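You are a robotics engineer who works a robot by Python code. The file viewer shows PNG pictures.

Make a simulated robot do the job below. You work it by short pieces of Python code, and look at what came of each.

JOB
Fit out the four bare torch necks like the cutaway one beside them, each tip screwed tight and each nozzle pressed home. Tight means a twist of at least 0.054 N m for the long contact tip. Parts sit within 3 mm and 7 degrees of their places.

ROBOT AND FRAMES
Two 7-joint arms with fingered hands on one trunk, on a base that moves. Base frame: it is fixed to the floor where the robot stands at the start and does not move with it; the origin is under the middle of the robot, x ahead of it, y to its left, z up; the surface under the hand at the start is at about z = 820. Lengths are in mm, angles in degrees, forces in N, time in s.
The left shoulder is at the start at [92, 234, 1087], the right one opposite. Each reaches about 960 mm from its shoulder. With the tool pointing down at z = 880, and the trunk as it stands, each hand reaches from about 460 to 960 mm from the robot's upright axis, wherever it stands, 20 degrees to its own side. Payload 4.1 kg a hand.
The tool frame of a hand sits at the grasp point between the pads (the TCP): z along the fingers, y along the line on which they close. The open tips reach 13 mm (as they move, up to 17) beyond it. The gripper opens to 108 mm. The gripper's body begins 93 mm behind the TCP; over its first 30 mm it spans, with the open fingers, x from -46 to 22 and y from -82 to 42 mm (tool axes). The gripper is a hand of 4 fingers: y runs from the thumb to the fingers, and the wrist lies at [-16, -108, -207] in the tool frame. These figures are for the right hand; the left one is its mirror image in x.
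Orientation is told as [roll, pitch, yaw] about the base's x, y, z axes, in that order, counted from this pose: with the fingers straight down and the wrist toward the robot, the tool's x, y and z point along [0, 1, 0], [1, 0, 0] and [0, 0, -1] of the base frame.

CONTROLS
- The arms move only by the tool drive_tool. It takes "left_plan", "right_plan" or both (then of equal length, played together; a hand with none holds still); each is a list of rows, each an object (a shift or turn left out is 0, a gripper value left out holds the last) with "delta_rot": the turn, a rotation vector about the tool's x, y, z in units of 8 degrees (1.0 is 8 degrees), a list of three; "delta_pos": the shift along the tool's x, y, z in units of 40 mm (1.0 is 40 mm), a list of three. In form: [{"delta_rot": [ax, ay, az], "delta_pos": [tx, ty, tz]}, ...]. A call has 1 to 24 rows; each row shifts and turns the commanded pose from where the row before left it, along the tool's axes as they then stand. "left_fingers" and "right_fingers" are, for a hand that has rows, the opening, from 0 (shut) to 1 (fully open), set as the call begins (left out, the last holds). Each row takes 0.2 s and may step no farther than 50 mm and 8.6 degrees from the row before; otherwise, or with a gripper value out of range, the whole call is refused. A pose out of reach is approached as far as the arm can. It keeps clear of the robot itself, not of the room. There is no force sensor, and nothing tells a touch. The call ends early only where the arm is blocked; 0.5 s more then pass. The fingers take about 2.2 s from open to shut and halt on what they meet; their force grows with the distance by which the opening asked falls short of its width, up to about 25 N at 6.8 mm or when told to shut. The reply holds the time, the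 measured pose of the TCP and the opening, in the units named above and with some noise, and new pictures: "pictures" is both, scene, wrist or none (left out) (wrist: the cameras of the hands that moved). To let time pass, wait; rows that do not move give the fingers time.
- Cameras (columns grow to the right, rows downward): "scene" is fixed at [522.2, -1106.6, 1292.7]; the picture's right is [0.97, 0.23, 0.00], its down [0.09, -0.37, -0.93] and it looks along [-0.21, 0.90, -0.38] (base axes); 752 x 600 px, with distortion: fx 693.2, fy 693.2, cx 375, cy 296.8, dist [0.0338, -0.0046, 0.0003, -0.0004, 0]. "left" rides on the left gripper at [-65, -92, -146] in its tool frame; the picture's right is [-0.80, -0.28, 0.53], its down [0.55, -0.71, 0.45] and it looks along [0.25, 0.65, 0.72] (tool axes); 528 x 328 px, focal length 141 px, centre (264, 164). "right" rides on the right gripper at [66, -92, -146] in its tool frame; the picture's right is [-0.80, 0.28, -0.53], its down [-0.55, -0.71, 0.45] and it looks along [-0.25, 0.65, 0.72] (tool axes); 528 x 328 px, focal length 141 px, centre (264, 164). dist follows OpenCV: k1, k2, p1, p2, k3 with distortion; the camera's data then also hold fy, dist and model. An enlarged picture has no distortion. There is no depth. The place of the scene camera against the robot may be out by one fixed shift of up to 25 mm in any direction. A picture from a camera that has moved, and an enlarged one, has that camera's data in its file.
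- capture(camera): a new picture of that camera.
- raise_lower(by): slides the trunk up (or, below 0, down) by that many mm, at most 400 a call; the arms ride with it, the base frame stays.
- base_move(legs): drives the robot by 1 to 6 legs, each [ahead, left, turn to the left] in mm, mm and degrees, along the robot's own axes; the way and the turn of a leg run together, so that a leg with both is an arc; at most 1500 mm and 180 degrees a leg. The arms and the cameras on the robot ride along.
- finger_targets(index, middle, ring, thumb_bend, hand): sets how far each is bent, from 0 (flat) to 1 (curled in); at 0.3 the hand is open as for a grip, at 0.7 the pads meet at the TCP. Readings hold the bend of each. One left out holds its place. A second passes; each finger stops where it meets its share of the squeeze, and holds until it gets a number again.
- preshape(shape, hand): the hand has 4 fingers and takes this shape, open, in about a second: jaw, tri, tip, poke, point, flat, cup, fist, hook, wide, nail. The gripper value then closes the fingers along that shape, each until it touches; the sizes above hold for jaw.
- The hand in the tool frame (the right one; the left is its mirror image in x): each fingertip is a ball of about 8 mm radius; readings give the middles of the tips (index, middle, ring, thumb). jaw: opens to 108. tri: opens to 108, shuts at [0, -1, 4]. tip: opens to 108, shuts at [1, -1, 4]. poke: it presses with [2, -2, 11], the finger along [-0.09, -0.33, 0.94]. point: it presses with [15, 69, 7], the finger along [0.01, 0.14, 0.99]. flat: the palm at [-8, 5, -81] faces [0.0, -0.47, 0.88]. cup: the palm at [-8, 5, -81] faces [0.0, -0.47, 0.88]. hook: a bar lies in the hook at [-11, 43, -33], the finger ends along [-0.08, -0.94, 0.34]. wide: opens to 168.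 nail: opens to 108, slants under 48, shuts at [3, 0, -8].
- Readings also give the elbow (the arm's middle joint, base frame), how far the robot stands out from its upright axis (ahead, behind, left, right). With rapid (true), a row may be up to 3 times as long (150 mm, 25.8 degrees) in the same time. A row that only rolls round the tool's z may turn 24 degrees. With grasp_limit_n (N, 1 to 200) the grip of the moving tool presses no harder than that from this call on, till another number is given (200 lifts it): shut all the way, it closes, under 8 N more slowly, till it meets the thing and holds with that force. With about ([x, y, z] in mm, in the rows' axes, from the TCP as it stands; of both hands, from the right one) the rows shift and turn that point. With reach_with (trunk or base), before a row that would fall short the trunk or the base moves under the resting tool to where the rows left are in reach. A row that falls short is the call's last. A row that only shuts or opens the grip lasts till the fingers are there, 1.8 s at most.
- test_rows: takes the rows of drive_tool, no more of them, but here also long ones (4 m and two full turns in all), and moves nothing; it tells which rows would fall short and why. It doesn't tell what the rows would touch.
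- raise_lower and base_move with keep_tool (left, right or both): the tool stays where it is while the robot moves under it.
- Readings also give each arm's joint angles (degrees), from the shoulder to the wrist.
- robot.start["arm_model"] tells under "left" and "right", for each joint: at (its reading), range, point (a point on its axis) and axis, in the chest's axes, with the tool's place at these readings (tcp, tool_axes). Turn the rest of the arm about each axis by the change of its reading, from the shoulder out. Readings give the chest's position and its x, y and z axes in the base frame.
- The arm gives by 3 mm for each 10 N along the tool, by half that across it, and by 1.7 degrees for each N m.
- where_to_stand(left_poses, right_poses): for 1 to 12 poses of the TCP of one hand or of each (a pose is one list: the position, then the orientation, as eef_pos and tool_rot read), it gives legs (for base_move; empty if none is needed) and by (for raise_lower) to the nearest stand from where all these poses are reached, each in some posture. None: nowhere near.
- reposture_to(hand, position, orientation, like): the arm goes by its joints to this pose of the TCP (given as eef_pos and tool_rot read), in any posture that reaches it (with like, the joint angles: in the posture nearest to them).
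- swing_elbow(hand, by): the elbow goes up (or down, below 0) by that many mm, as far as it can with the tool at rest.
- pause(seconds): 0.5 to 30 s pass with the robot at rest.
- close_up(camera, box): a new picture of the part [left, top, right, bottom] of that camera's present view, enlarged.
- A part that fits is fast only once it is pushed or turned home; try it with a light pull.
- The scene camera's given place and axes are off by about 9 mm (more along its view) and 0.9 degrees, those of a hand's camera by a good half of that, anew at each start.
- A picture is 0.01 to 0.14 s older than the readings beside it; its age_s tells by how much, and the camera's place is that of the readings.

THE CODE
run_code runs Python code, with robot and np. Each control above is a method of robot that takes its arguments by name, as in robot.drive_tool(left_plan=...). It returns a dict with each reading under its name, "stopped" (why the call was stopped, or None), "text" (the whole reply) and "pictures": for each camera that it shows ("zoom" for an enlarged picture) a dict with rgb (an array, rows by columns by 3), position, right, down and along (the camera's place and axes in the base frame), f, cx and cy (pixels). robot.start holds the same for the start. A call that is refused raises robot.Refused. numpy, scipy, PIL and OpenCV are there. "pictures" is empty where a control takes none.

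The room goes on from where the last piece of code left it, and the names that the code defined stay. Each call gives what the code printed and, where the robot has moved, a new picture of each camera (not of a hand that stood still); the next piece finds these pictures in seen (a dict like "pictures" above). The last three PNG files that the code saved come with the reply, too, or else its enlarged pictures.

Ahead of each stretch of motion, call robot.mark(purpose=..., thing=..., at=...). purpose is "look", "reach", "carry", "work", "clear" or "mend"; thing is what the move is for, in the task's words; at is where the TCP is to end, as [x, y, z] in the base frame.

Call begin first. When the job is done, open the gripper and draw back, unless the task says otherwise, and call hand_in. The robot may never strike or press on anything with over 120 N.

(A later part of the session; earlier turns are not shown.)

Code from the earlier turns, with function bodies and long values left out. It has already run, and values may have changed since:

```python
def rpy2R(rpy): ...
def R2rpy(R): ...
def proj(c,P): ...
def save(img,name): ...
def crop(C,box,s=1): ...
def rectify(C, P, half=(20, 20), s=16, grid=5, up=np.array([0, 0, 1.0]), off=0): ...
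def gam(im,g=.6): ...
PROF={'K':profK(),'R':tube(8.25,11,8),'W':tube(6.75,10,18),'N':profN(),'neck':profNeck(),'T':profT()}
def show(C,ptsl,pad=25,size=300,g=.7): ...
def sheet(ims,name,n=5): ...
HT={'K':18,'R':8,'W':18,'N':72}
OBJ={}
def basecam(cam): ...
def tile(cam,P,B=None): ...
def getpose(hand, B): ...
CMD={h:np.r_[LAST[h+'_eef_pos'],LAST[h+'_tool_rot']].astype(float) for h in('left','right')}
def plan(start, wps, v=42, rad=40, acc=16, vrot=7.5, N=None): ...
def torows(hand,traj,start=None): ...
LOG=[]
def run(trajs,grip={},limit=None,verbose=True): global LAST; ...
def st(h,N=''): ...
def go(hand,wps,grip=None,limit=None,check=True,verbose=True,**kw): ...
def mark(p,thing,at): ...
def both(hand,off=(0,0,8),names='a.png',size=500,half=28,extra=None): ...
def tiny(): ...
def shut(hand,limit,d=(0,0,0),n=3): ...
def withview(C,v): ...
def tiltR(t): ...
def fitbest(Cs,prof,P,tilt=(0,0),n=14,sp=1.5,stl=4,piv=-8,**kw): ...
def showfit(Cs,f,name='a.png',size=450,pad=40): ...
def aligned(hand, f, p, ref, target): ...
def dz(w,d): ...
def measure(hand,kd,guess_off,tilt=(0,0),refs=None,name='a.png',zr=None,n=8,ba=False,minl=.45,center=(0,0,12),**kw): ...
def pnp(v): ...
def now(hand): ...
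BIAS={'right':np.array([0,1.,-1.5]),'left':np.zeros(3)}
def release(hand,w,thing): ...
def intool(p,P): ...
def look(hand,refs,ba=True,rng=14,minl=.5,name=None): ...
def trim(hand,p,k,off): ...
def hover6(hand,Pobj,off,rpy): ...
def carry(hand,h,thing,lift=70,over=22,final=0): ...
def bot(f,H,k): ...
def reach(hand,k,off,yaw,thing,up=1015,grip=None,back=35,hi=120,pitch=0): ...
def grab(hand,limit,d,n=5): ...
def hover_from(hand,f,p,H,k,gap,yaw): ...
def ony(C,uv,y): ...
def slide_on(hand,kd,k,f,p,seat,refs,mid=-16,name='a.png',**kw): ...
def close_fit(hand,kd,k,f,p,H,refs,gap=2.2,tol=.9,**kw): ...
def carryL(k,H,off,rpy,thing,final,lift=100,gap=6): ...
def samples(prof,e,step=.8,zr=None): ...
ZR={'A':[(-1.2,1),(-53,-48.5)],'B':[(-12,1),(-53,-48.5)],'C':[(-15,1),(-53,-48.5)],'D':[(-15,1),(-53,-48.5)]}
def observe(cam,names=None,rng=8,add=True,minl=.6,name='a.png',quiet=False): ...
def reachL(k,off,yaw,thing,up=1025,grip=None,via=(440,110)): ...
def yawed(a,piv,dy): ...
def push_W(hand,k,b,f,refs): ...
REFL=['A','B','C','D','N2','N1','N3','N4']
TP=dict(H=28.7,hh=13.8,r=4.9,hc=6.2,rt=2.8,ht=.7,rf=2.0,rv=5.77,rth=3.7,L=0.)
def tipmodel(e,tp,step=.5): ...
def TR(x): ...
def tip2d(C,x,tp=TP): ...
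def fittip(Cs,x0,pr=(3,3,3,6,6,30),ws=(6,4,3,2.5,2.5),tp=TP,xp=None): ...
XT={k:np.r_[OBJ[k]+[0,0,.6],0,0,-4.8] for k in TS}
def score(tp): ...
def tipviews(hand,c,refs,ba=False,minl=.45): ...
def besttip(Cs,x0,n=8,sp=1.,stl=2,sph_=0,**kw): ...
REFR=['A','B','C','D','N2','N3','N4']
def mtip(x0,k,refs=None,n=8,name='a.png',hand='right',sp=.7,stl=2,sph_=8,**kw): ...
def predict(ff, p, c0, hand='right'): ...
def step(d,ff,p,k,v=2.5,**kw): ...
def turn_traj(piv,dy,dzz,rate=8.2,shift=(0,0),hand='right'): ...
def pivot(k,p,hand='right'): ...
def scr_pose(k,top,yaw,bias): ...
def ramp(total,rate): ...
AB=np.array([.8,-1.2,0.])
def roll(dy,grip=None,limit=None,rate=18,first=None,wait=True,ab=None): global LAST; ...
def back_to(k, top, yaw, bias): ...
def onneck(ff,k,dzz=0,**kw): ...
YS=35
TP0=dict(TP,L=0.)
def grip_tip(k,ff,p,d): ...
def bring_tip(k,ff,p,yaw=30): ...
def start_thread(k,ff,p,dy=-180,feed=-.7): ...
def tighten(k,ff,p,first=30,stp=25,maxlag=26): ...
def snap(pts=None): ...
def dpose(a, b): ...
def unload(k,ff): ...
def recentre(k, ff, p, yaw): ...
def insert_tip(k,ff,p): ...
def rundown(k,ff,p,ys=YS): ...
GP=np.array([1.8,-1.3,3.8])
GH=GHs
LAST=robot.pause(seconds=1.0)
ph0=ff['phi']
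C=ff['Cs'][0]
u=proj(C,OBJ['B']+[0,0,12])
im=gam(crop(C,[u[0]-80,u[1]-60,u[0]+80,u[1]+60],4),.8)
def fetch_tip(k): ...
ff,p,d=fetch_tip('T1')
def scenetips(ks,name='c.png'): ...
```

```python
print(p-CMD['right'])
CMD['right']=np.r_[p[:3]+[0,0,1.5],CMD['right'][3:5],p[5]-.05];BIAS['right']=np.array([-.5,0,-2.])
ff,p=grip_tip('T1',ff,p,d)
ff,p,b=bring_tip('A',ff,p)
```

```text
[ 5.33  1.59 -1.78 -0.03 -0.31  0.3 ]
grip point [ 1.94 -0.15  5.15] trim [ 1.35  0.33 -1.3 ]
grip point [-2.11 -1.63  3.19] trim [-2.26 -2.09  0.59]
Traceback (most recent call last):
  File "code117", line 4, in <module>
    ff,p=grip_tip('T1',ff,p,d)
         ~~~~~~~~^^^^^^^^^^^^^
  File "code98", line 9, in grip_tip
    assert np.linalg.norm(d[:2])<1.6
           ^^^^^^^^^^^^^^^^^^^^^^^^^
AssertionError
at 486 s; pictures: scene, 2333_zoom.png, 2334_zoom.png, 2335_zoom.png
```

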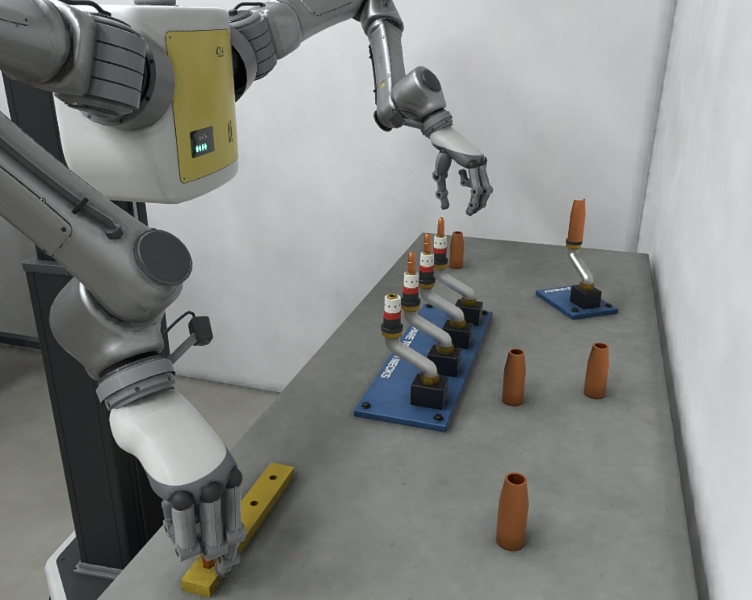

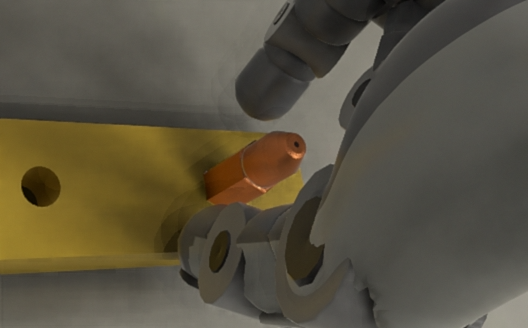

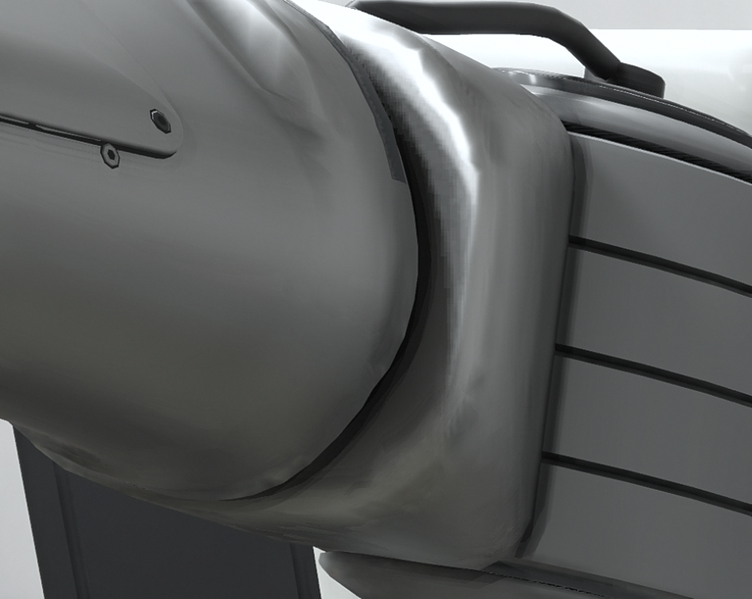

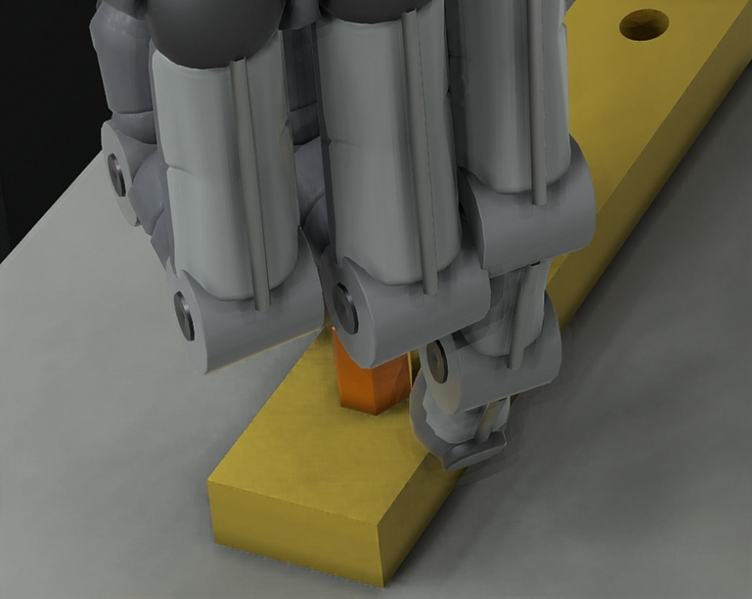

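```python
B=basecam('right');P,R=getpose('right',B);pr_=np.r_[P,R2rpy(R)];C=tile('right',XT['T1'][:3]-[0,0,14],B)
ff=besttip([C],XT['T1'],pr=(5,5,.5,.3,.3,3),n=20,sp=1.5,stl=.1,tp=TP0);gp=intool(pr_,ff['P']-[0,0,GH]);print(pr_-CMD['right'],ff['x'],ff['inl'],ff['sd'],gp)
showfit([C],ff,'a.png',pad=70,size=400)
for c_,r_ in LOG[-3:]: print(c_['right'],r_['right_eef_pos'],r_['chest position'])
```

```text
[ 1.09  2.76 -1.04 -0.19 -0.26  0.09] [ 267.03 -654.18  860.86   -0.09    0.06   -5.7 ] [0.84] [0.15 0.39 0.44 0.27 0.24 0.88] [-1.86 -1.87  2.77]
[ 264.74 -659.07  849.85    0.     -3.    -35.  ] [269.9, -657.9, 848.3] [-112.6, -50.2, 1211.0]
[ 267.25 -656.66  848.56    0.     -3.    -34.75] [266.0, -655.7, 848.4] [-112.8, -50.2, 1211.0]
[ 268.4  -656.38  847.27    0.     -3.    -34.75] [270.4, -655.3, 845.8] [-112.7, -50.2, 1211.0]
at 486 s; pictures: a.png
```

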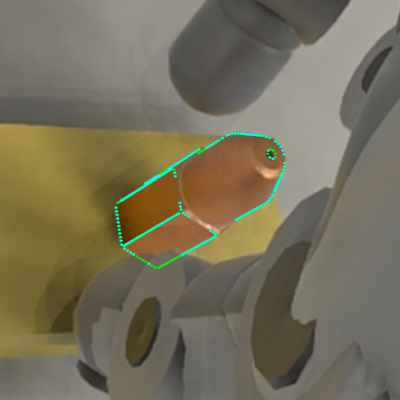

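```python
def wrist_tip(k,x0):
    B=basecam('right');P,R=getpose('right',B);pr_=np.r_[P,R2rpy(R)];C=tile('right',XT[k][:3]-[0,0,14],B)
    ff=besttip([C],x0,pr=(5,5,.5,.3,.3,3),n=14,sp=1.2,stl=.1,tp=TP0);gp=intool(pr_,ff['P']-[0,0,GH]);d=R@(gp-[.9,-1.,3.8]);print(pr_-CMD['right'],ff['inl'],'grip pt',gp,'trim',d);return ff,pr_,d
d=R@(gp-[.9,-1.,3.8]);g=CMD['right'].copy();g[:3]+=d*[.5,.5,.8];go('right',[g],v=1.2,verbose=False)
ff,p,d=wrist_tip('T1',XT['T1']);tiny()
if np.linalg.norm(d[:2])<1.5:
    ff,p=grip_tip('T1',ff,p,d*0)
    ff,p,b=bring_tip('A',ff,p)
```

```text
[ 1.26  0.48 -1.98 -0.06 -0.27  0.2 ] [0.85] grip pt [ 0.67 -2.53  2.68] trim [-1.44  0.71  1.03]
at 487 s; pictures: scene
```

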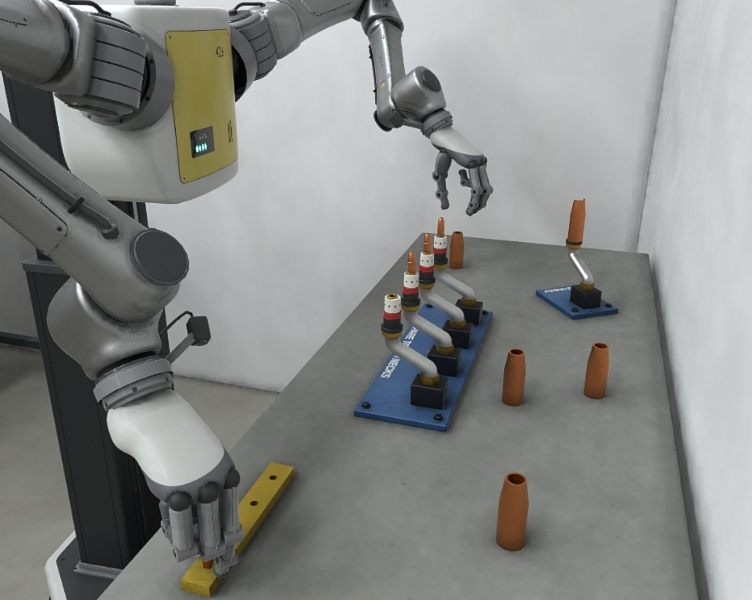

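```python
ff['x'][:3]=XT['T1'][:3]
ff,p=grip_tip('T1',ff,p,d*0)
ff,p,b=bring_tip('A',ff,p)
```

```text
[right t=488.6 n=1] at [ 266.4 -657.1  847.    -0.1   -3.3  -34.6] err [-0.83  0.15 -1.06 -0.1  -0.3   0.15] w=8.6 tips=[[0.5, 10.8, 4.1], [-8.7, -4.4, -57.0], [-26.6, -8.4, -64.9], [0.3, -12.5, 3.3]] elbow=[-23.7, -655.6, 1326.4]
[ 269.67 -655.7   861.38   -1.86    3.37   -2.92] [0.6, 0.34] in tool [  2.54   2.   -14.59]
refs 7 tool-cmd [-2.32  1.26 -2.07 -0.2  -0.33  0.34] | top [-2.03  2.63 41.48] tilt [-2.53 -1.89] phi 50.4 inl [0.51, 0.57] end [-0.89  1.11  6.96] gap 13.20 in tool [  2.81   1.15 -14.97]
at 492 s; pictures: scene, right, b.png, a.png
```

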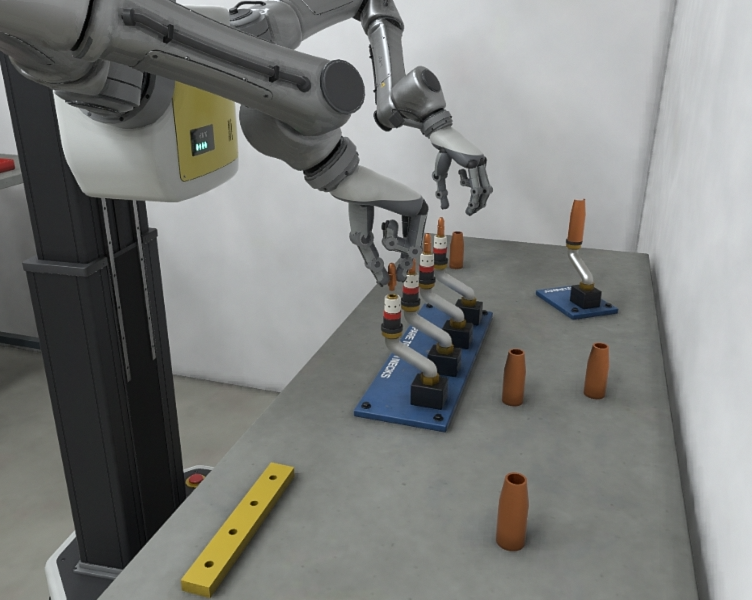

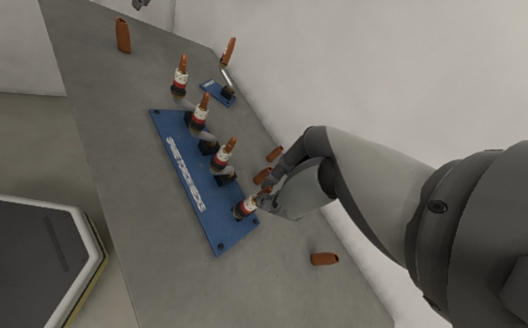

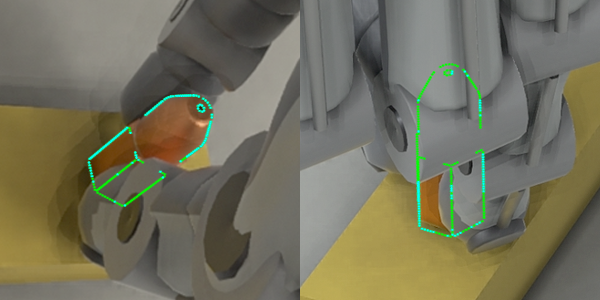

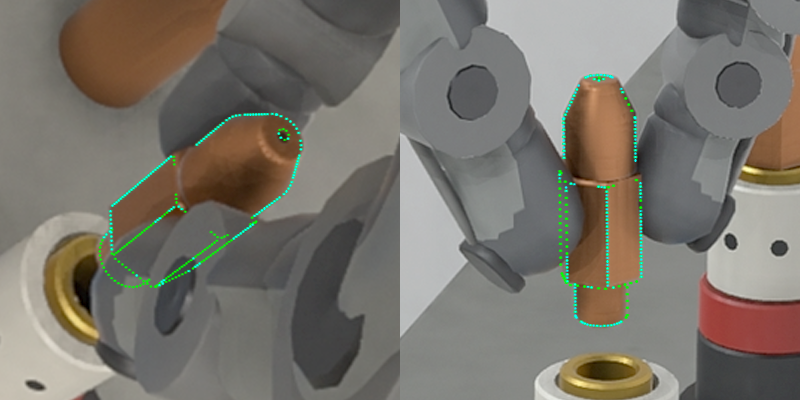

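```python
ff,p,b=insert_tip('A',ff,p);PHI0=ff['phi']
assert b[2]<-.7 and np.hypot(*b[:2])<.8 and np.linalg.norm(ff['tilt'])<2.5
ff,p,b=start_thread('A',ff,p)
```

```text
refs 7 tool-cmd [-1.71  0.69 -1.91 -0.27 -0.54  0.37] | top [ 0.45 -0.65 38.19] tilt [-0.14 -0.04] phi 48.1 inl [0.47, 0.59] end [ 0.48 -0.73  3.61] gap 9.91 in tool [  2.82   1.05 -15.23]
refs 7 tool-cmd [-2.59  0.98 -1.48 -0.27 -0.49  0.35] | top [-0.42  0.23 36.34] tilt [0.43 0.55] phi 47.1 inl [0.5, 0.7] end [-0.75  0.49  1.76] gap 8.06 in tool [  2.43   1.35 -14.95]
refs 7 tool-cmd [-2.26  0.81 -0.75 -0.24 -0.53  0.38] | top [ 0.05 -0.02 33.41] tilt [-0.57 -0.23] phi 45.8 inl [0.45, 0.71] end [ 0.2  -0.36 -1.17] gap 5.13 in tool [  3.14   1.12 -15.64]
refs 1 tool-cmd [-2.22  2.32  0.84  0.51  0.3   0.05] | top [ 0.07  0.23 32.75] tilt [ 0.26 -0.02] phi -133.6 inl [0.45, 0.67] end [ 0.08  0.39 -1.83] gap 4.47 in tool [  3.76   1.42 -13.98]
refs 2 tool-cmd [-2.9   1.28 -3.1   0.45  0.28  0.27] | top [ 0.2  -0.41 32.96] tilt [0.64 0.1 ] phi -133.7 inl [0.52, 0.68] end [ 0.14 -0.02 -1.62] gap 4.68 in tool [  3.78   0.52 -13.69]
advance 0.6640538254250714 rise under pull 0.20867038849746677
at 502 s; pictures: scene, right, b.png, a.png
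```

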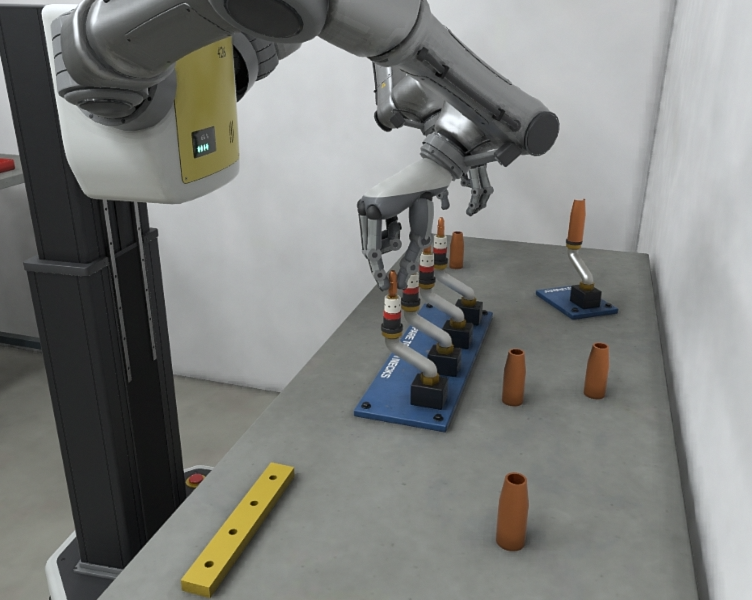

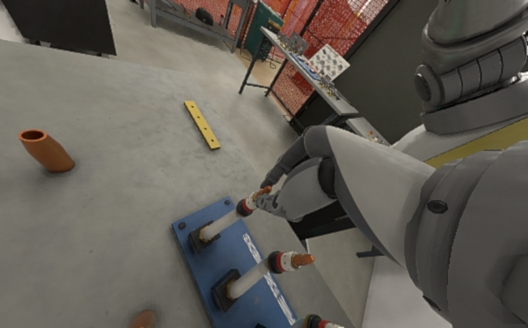

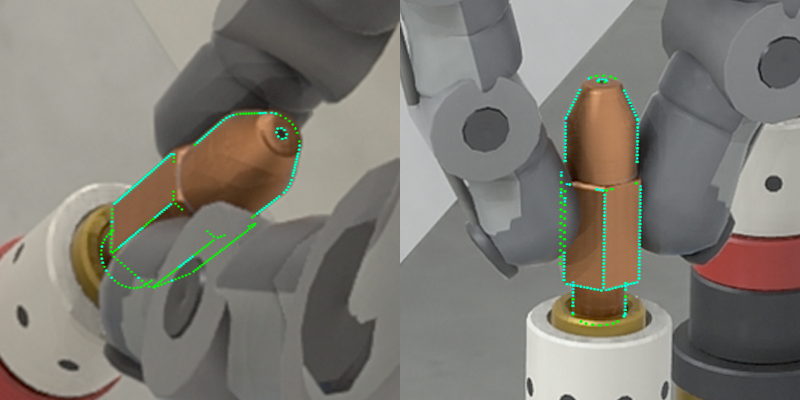

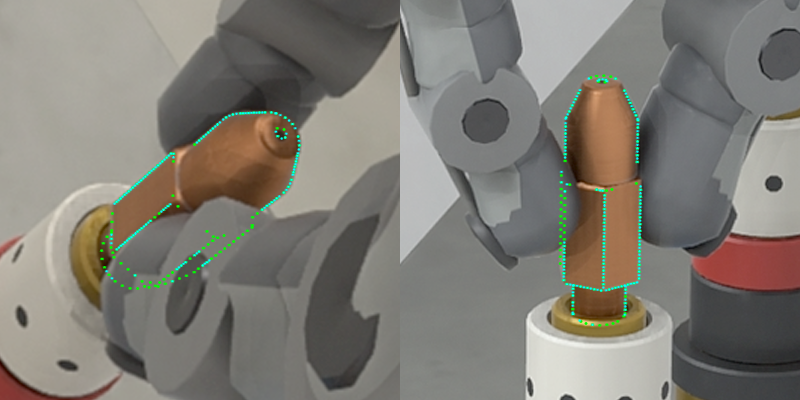

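```python
BIAS['right']=np.array([-2.,1.,-1.7])
back_to('A',OBJ['A'][2]+TP['H']+4.55,YS,BIAS['right']);ff,p=onneck(ff,'A')
ff,p=rundown('A',ff,p);showfit(ff['Cs'],ff,'a.png',pad=50,size=350);print(PHI0%60)
```

```text
t=506.5 yaw 35 bias [-2.34  0.46 -2.73] gap 4.55 phi 45.3 inl [0.58, 0.78] xy [ 0.12 -0.14] grip pt [ 1.9  -0.66  2.76] w 19.3
t=515.0 yaw 35 bias [-2.4   0.21 -0.82] gap 3.69 phi 15.2 inl [0.68, 0.67] xy [ 0.12 -0.23] grip pt [ 1.87 -0.95  5.47] w 21.3
t=523.8 yaw 35 bias [-2.81  0.58 -1.64] gap 3.01 phi 1.8 inl [0.74, 0.69] xy [ 0.11 -0.17] grip pt [ 1.19 -1.05  3.35] w 22.3
t=532.4 yaw 35 bias [-2.11 -0.05 -1.11] gap 2.21 phi 18.9 inl [0.69, 0.7] xy [ 0.11 -0.25] grip pt [ 2.38 -1.44  4.24] w 23.8
t=541.4 yaw 35 bias [-3.36  0.95 -0.65] gap 1.72 phi 5.1 inl [0.61, 0.77] xy [ 0.1  -0.22] grip pt [ 0.3  -0.94  4.11] w 25.1
t=550.2 yaw 35 bias [-2.23  1.12 -2.16] gap 1.00 phi 2.4 inl [0.55, 0.74] xy [ 0.07 -0.07] grip pt [ 1.87 -2.16  2.41] w 21.9
t=554.9 yaw -175 bias [-3.96  2.38 -1.67] gap 0.15 phi 32.2 inl [0.5, 0.67] xy [ 0.12 -0.2 ] grip pt [ 1.94 -1.44  3.78] w 7.6
t=558.6 yaw 6 bias [-2.33  1.07 -0.75] gap 0.06 phi 32.9 inl [0.79, 0.75] xy [ 0.03 -0.02] grip pt [ 1.76 -1.44  4.96] w 24.6
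45.816329859978175
at 559 s; pictures: scene, right, a.png
```

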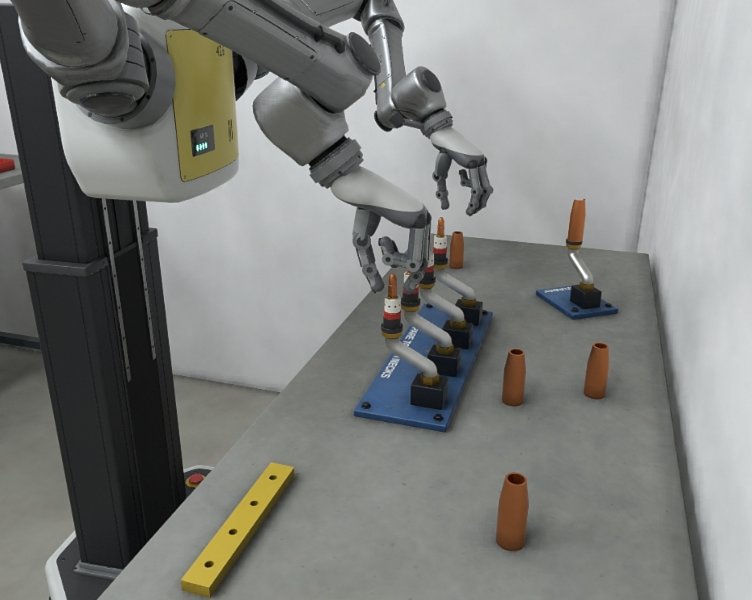

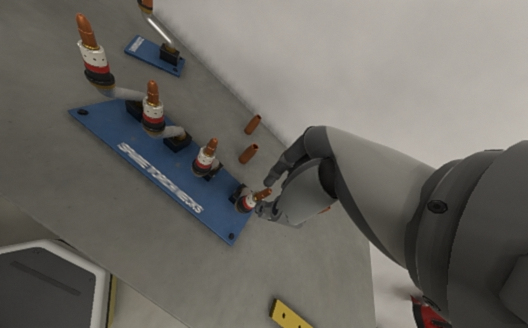

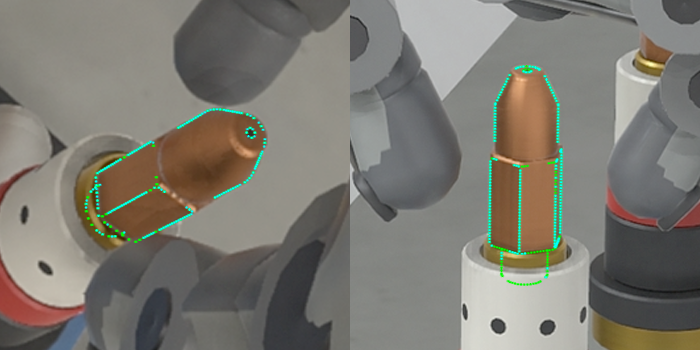

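```python
roll(-96,grip=0,limit=200,rate=20,ab=np.array([1.8,-1.5,0.]));st('right')
ff,p=onneck(ff,'A');showfit(ff['Cs'],ff,'b.png',pad=50,size=300)
mark('clear','long contact tip',CMD['right'])
run({'right':np.array([CMD['right']])},{'right':24/108},verbose=False)
ff,p=onneck(ff,'A');showfit(ff['Cs'],ff,'a.png',pad=50,size=300)
```

```text
[right t=561.1 n=] at [ 354.8 -326.5  986.1   -0.5   -0.3  -89.1] err [-11.92  -1.5   -2.19  -0.5   -0.3    0.74] w=3.5 tips=[[1.9, 2.5, 2.0], [-8.6, -3.6, -63.2], [-27.4, -3.1, -70.9], [2.1, -6.3, 1.0]] elbow=[271.3, -505.8, 1346.2]
t=561.1 yaw -90 bias [-12.33  -0.21  -1.69] gap 0.37 phi 47.0 inl [0.58, 0.48] xy [0.05 0.25] grip pt [11.97 -2.83  3.62] w 3.5
t=563.1 yaw -90 bias [-3.37  0.86 -1.15] gap 0.40 phi 47.6 inl [0.75, 0.32] xy [0.02 0.28] grip pt [ 2.93 -1.91  4.24] w 23.6
at 563 s; pictures: scene, right, b.png, a.png
```

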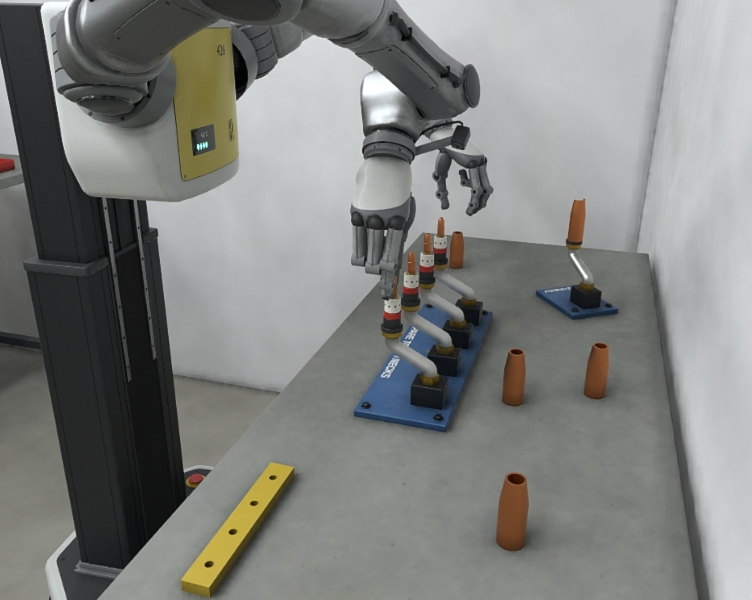

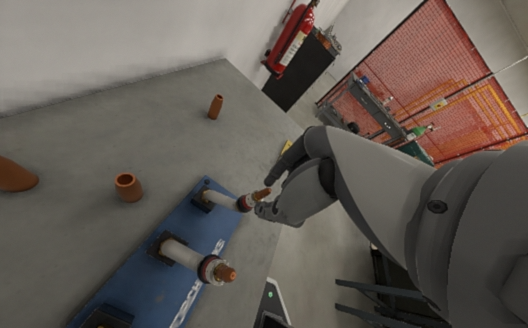

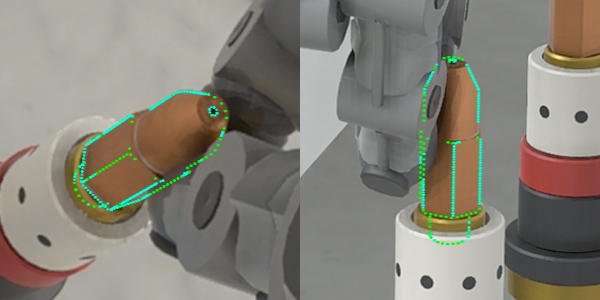

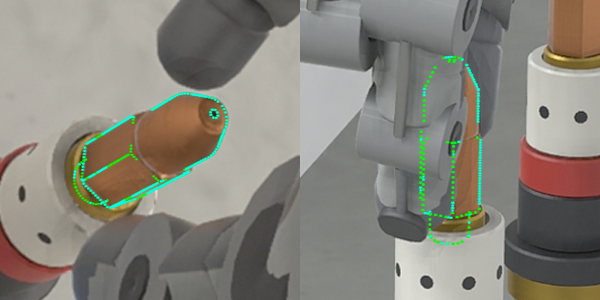

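```python
ff,p=onneck(ff,'A');showfit(ff['Cs'],ff,'a.png',pad=50,size=350)
print(GP,AB)
```

```text
t=563.1 yaw -90 bias [-3.38  0.87 -1.14] gap 0.41 phi 47.1 inl [0.77, 0.31] xy [0.02 0.28] grip pt [ 2.93 -1.9   4.24] w 23.6
[ 1.8 -1.3  3.8] [ 0.8 -1.2  0. ]
at 563 s; pictures: a.png
```

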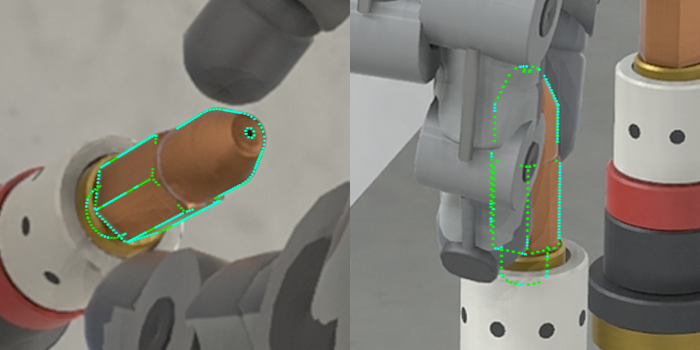

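```python
mark('work','long contact tip',scr_pose('A',ff['P'][2],-88,(p-CMD['right'])[:3]))
ff,p=recentre('A',ff,p,-88)
showfit(ff['Cs'],ff,'a.png',pad=50,size=350)
```

```text
t=564.0 yaw -88 bias [-3.54  0.33 -0.22] gap 0.67 phi 46.6 inl [0.76, 0.36] xy [0.08 0.06] grip pt [ 2.04 -1.87  4.48] w 23.6
at 564 s; pictures: scene, a.png
```

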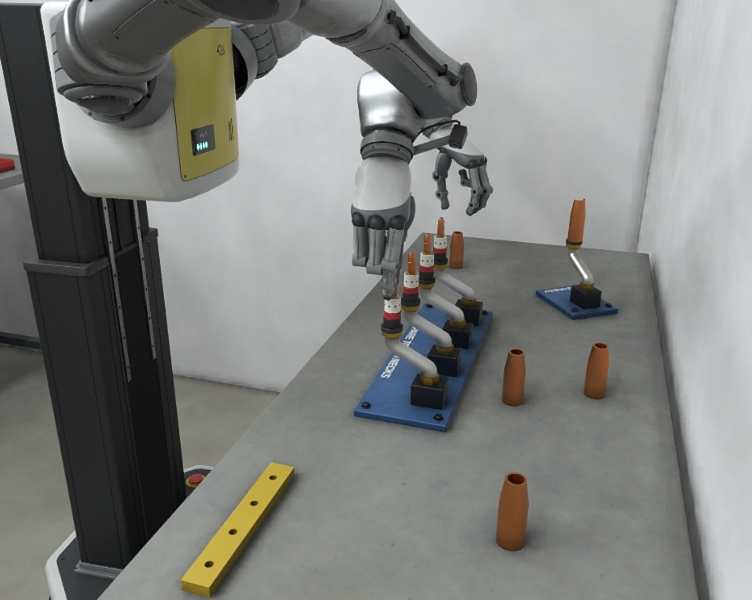

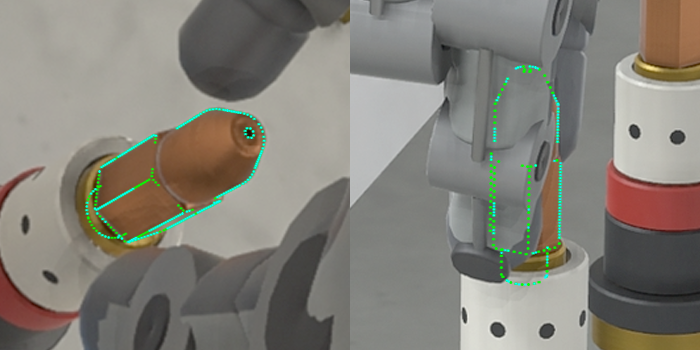

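```python
run({'right':np.array([CMD['right']]*2)},{'right':0},200)
ff,p=onneck(ff,'A');i1=[show(C,[np.repeat(a,2,0),np.repeat(g,2,0)],size=300,pad=45) for C,a,g in zip(ff['Cs'],ff['pts'],ff['good'])]
print(LAST['right_fingertips'])
if np.linalg.norm((ff['gp']-GP)[:2])<2.5:
    roll(-40,rate=21,ab=np.array([1.9,-1.6,0.]))
    ff,p=onneck(ff,'A');print(LAST['right_fingertips'])
    i1+=[show(C,[np.repeat(a,2,0),np.repeat(g,2,0)],size=300,pad=45) for C,a,g in zip(ff['Cs'],ff['pts'],ff['good'])]
sheet(i1,'a.png',4)
```

```text
[right t=565.7 n=2] at [ 364.7 -323.7  986.4    0.5   -0.2  -87.4] err [-3.17  1.02 -1.46  0.5  -0.2   0.6 ] w=5.5 tips=[[0.9, 8.7, 3.8], [-9.1, -3.2, -59.5], [-27.3, -7.8, -67.7], [0.0, -12.1, 3.4]] elbow=[266.7, -502.9, 1348.9]
t=565.7 yaw -88 bias [-0.61  2.88 -0.48] gap 0.30 phi 38.9 inl [0.28, 0.29] xy [ 0.48 -0.31] grip pt [-0.63  0.92  4.57] w 5.5
[[0.9, 8.7, 3.8], [-9.1, -3.2, -59.5], [-27.3, -7.8, -67.7], [0.0, -12.1, 3.4]]
at 566 s; pictures: scene, right, a.png
```

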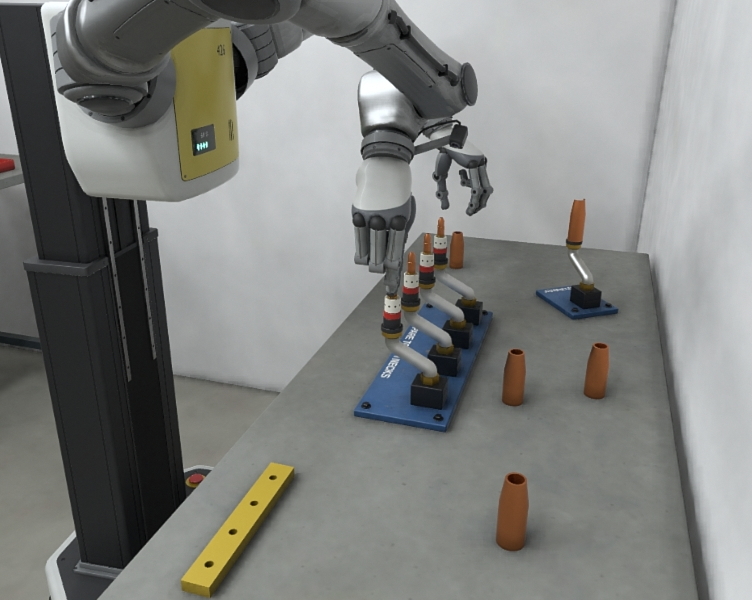

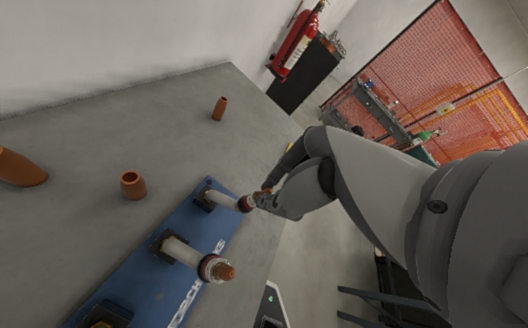

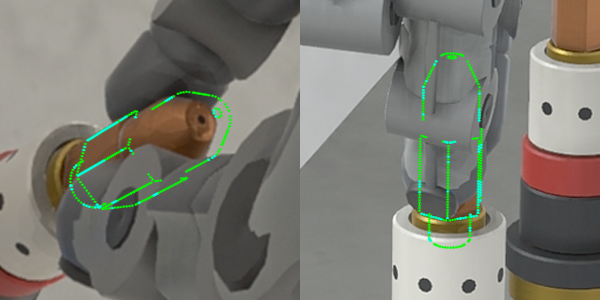

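```python
roll(-40,rate=21,ab=np.array([1.9,-1.6,0.]))
print(LAST['right_eef_pos'],LAST['right_tool_rot'],LAST['right_grip_width'],LAST['right_fingertips'],CMD['right'])
ff['x'][5]=46;ff['x'][2]=OBJ['A'][2]+TP['H']
ff,p=onneck(ff,'A');showfit(ff['Cs'],ff,'a.png',pad=50,size=350)
```

```text
[366.7, -325.2, 986.1] [0.8, 0.1, -127.7] 4.3 [[2.9, 6.2, 3.0], [-8.7, -2.1, -62.5], [-27.2, -5.5, -71.0], [2.2, -10.9, 2.8]] [ 367.24 -323.14  987.86    0.      0.   -128.  ]
t=566.8 yaw -128 bias [ 0.53 -2.06 -1.31] gap 0.23 phi 4.2 inl [0.32, 0.3] xy [ 0.03 -0.11] grip pt [-2.82 -1.16  3.78] w 4.3
at 567 s; pictures: scene, right, a.png
```

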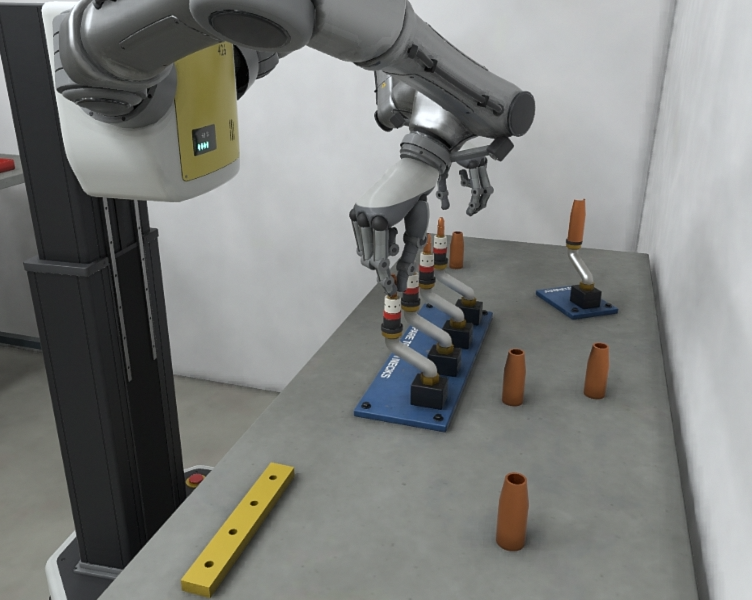

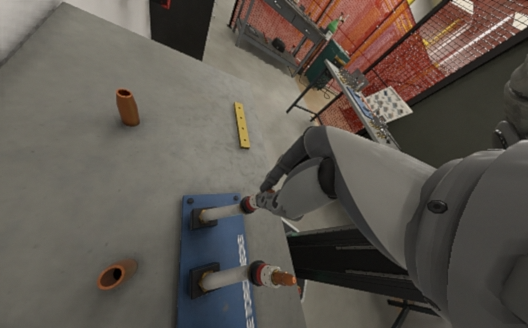

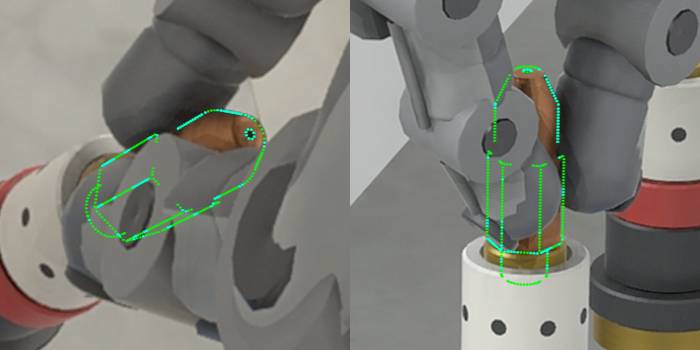

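```python
release('right',30,'long contact tip')
ff,p=onneck(ff,'A');showfit(ff['Cs'],ff,'a.png',pad=50,size=350)
```

```text
t=568.5 yaw -128 bias [-2.61  0.86 -0.21] gap -0.12 phi 44.9 inl [0.73, 0.73] xy [0.04 0.19] grip pt [ 1.29 -1.01  5.28] w 28.2
at 568 s; pictures: scene, right, a.png
```

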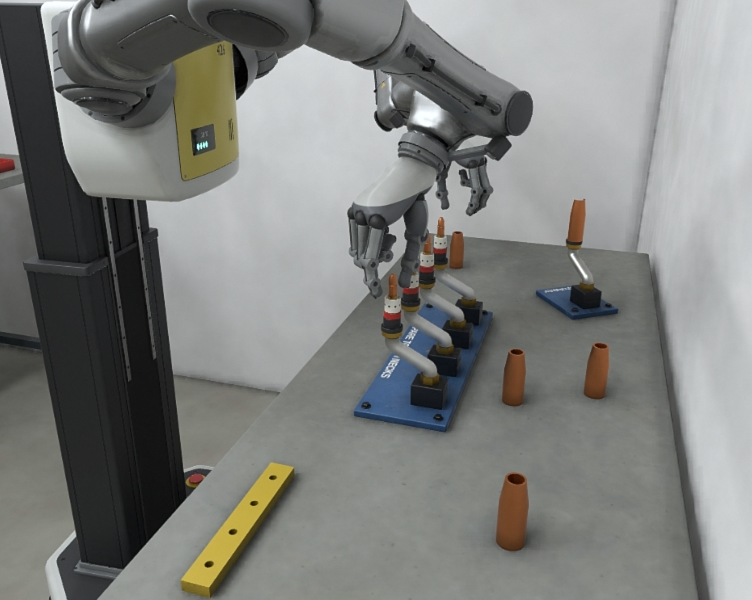

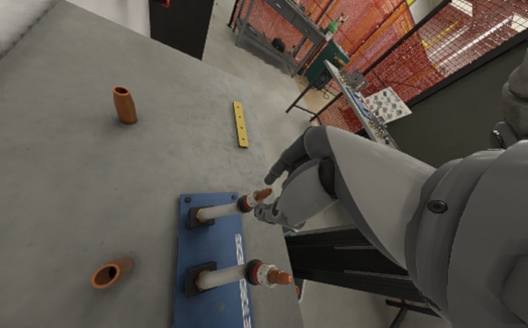

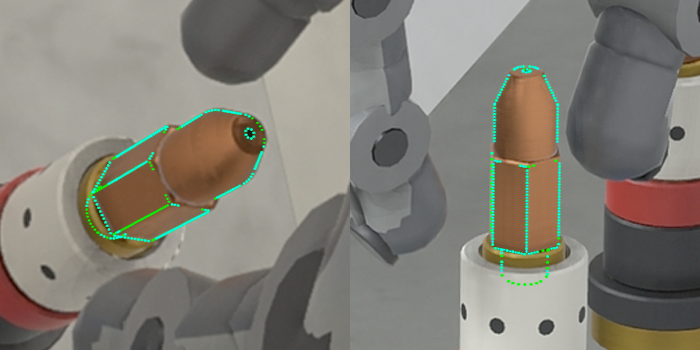

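```python
ZR['A']=[(-53,-48.5)]
OFFN={'right':np.array([-.6,.5,-26.]),'left':np.array([.6,.5,-26.])}
c=CMD['right'].copy();g=hover6('right',OBJ['N3'],OFFN['right'],[0,0,12])
mark('reach','nozzle',g)
go('right',[np.r_[c[:2],1062,c[3:]],np.r_[g[0]-35,g[1]-10,1000,g[3:]]],rad=[25,0],v=[25,42])
LAST=robot.preshape(shape='tri',hand='right')
print(LAST['right_fingertips'],LAST['right_elbow'])
scenetips('ABCD')
print(REFL,REFR)
```

```text
[right t=573.7 n=23] at [ 591.6 -247.  1000.4   -0.3   -0.3   12.6] err [-3.68  2.5   0.4  -0.3  -0.3   0.6 ] w=28.3 tips=[[0.1, 22.5, 4.6], [-9.3, -3.6, -50.8], [-26.5, -7.2, -60.5], [-0.3, -23.6, 2.9]] elbow=[271.6, -503.9, 1333.2]
[[8.9, 61.0, 3.8], [-10.0, 56.2, 3.7], [-26.5, -7.2, -60.5], [-7.0, -60.9, 1.7]] [271.6, -503.9, 1333.2]
A phi 45.8 gap -0.03 [0.82]
B phi 49.6 gap -0.05 [0.95]
C phi 46.4 gap -0.01 [0.82]
D phi 43.9 gap 0.03 [0.81]
['A', 'B', 'C', 'D', 'N2', 'N1', 'N3', 'N4'] ['A', 'B', 'C', 'D', 'N2', 'N3', 'N4']
at 575 s; pictures: scene, right, c.png
```

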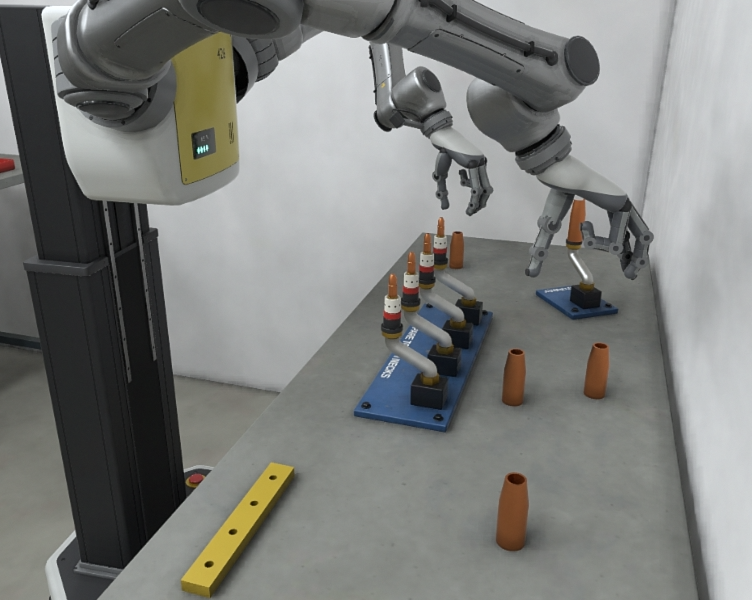

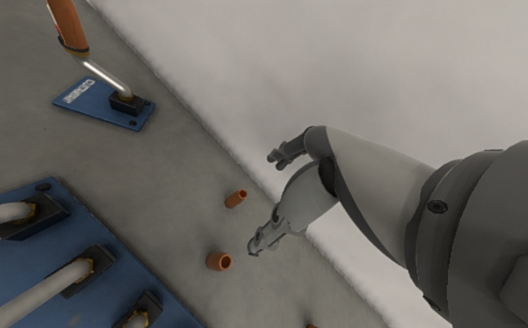

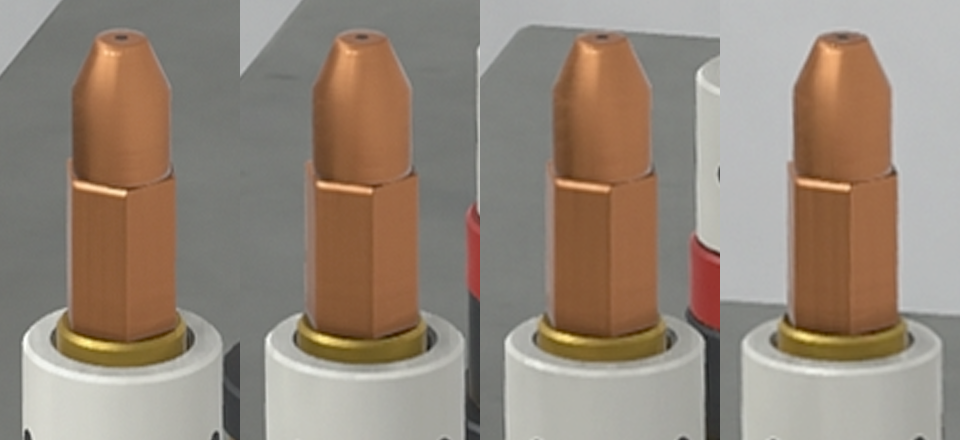

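```python
REFL=['A','B','C','D','N2','N1','N3','N4'];REFR=['A','B','C','D','N1','N2','N3','N4']
pl=look('left',REFL,name='a.png');pr_=look('right',REFR,name='b.png')
print(intool(pl,OBJ['N4']),intool(pr_,OBJ['N3']),BIAS)
print({k:np.round(OBJ[k],1) for k in REFR})
```

```text
left N3:0.85(2.3,1.5) N4:0.98(-0.2,-3.4)
tool [388.27 226.56 945.11  -0.1   -0.14 -21.88] -cmd [-0.76 -1.24  0.11 -0.1  -0.14  0.12] eps [-0.54  0.51 -0.01 -0.1  -0.04  0.09]
right N2:0.97(1.2,0.6) N3:1.00(1.7,0.8)
tool [ 591.83 -246.    999.74   -0.18   -0.35   12.48] -cmd [-3.44  3.5  -0.26 -0.18 -0.35  0.48] eps [-0.06  0.39 -0.06  0.02  0.02  0.05]
[ 1.19  0.1  52.59] [ -0.77  36.56 107.46] {'right': array([-2.47,  0.99, -1.76]), 'left': array([-0.8,  0. ,  0.5])}
{'A': array([ 366.2, -322.5,  971.7]), 'B': array([ 374. , -232.9,  971.7]), 'C': array([ 381.7, -143.4,  971.8]), 'D': array([389.4, -53.9, 971.8]), 'N1': array([ 530.8, -550.6,  892.5]), 'N2': array([ 522.1, -283.1,  892.7]), 'N3': array([ 628.4, -239. ,  892.5]), 'N4': array([388.9, 227.5, 892.5])}
at 575 s; pictures: a.png, b.png
```

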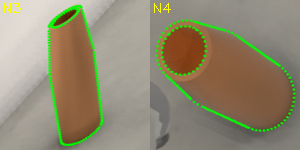

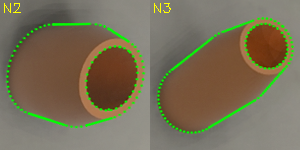

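```python
BIAS['right']=np.array([-3.,2.,-1.]);BIAS['left']=np.array([-.8,-.6,.4])
gr=hover6('right',OBJ['N3'],OFFN['right'],[0,0,12]);gl=hover6('left',OBJ['N4'],OFFN['left'],[0,0,-22])
mark('reach','nozzle',gl)
tr=plan(CMD['right'],[dz(gr,62),gr],rad=[30,0],v=[25,16]);tl=plan(CMD['left'],[gl],v=14,N=len(tr))
print(len(tr),len(tl))
print(robot.test_rows(left_plan=torows('left',tl),right_plan=torows('right',tr))['text'].split('\n')[0])
run({'right':tr,'left':tl},{'right':48/108})
pl=look('left',REFL,name='a.png');d=trim('left',pl,'N4',OFFN['left'])
pr_=look('right',REFR,name='b.png');dr=trim('right',pr_,'N3',OFFN['right'])
both('left',off=(0,0,5),names='c.png',half=45)
```

```text
8 8
every row is in reach
[right t=576.7 n=8] at [ 626.5 -237.6  867.8   -0.2   -0.3   12.5] err [-4.3   2.96  0.3  -0.2  -0.3   0.5 ] w=47.2 tips=[[8.6, 32.5, 5.1], [-10.2, 31.6, 3.7], [-27.2, -7.4, -59.5], [-3.1, -32.1, 2.5]] elbow=[311.1, -468.4, 1253.9]
[left t=576.7 n=8] at [388.3 226.  867.3  -0.2   0.  -21.8] err [-0.7  -1.73  1.18 -0.2   0.    0.2 ] w=42.8 tips=[[-10.2, 29.6, 3.7], [8.3, 28.7, 4.3], [27.1, -7.9, -60.2], [3.0, -30.2, 3.1]] elbow=[155.9, 521.6, 1277.5]
left N4:0.74(-3.0,2.0)
tool [387.74 226.72 865.81  -0.06   0.   -21.73] -cmd [-1.26 -1.01 -0.31 -0.06  0.    0.27] eps [-0.06 -0.46 -0.16  0.01 -0.   -0.  ]
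N4 in tool [  1.2    0.79 -26.7 ] trim [0.49 0.46 0.7 ]
right N3:0.81(-1.0,-1.6)
tool [ 627.19 -237.19  868.29   -0.11   -0.3    12.48] -cmd [-3.61  3.37  0.79 -0.11 -0.3   0.48] eps [-0.13 -0.31  0.01  0.01 -0.   -0.  ]
N3 in tool [ -2.11   0.94 -24.19] trim [ 0.77 -1.38 -1.81]
at 577 s; pictures: scene, right, left, a.png, b.png, c.png
```

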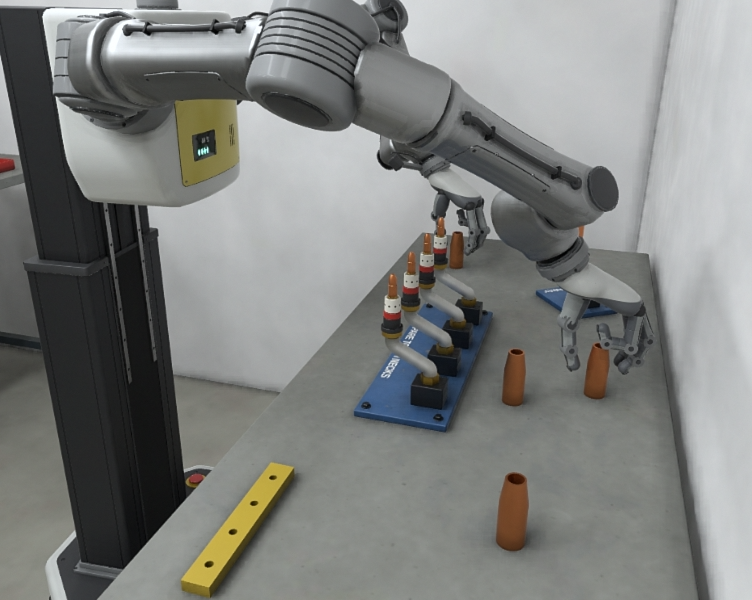

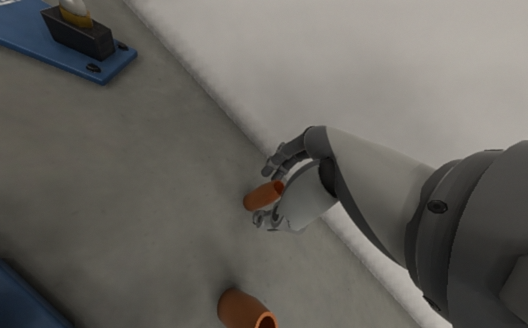

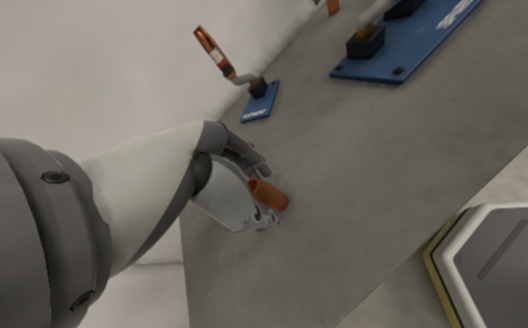

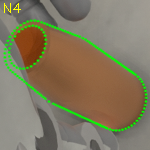

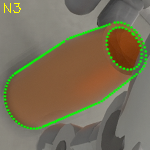

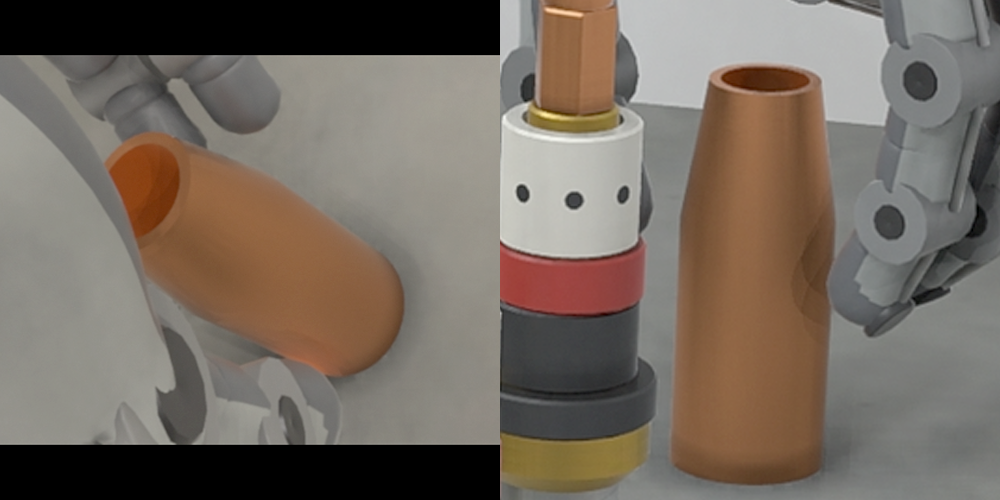

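```python
HN=HT['N'];PROF['N']=[(11.2,-HN,0),(13.6,-HN,0),(14,-HN+.4,0)]+PROF['N'][3:]
grab('left',25,np.zeros(3))
REFL.remove('N4');REFR.remove('N4')
f,p=measure('left','N',OFFN['left'],refs=REFL,center=(0,0,8),piv=-30,stl=2,sp=1,n=6)
print(f['P']-OBJ['N4'])
```

```text
[left t=578.0 n=1] at [388.1 226.  867.6  -0.2  -0.1 -21.6] err [-0.9  -1.73  1.48 -0.2  -0.1   0.4 ] w=18.8 tips=[[-10.2, 16.3, 3.7], [10.0, 17.2, 5.2], [26.6, -8.0, -61.3], [0.8, -18.7, 2.5]] elbow=[155.9, 521.6, 1277.5]
tool [387.56 227.26 866.24  -0.1   -0.   -21.7 ] -cmd [-1.44 -0.47  0.11 -0.1  -0.    0.3 ] refs 0 eps [0. 0. 0. 0. 0. 0.] 
 part [388.09 229.24 892.71] tilt [-0.13  0.03] in tool [  1.99  -0.24 -26.48] inl [0.58, 0.66] sd [0.07 0.07 0.07 0.09 0.1 ]
[-0.83  1.66  0.21]
at 578 s; pictures: scene, left, a.png
```

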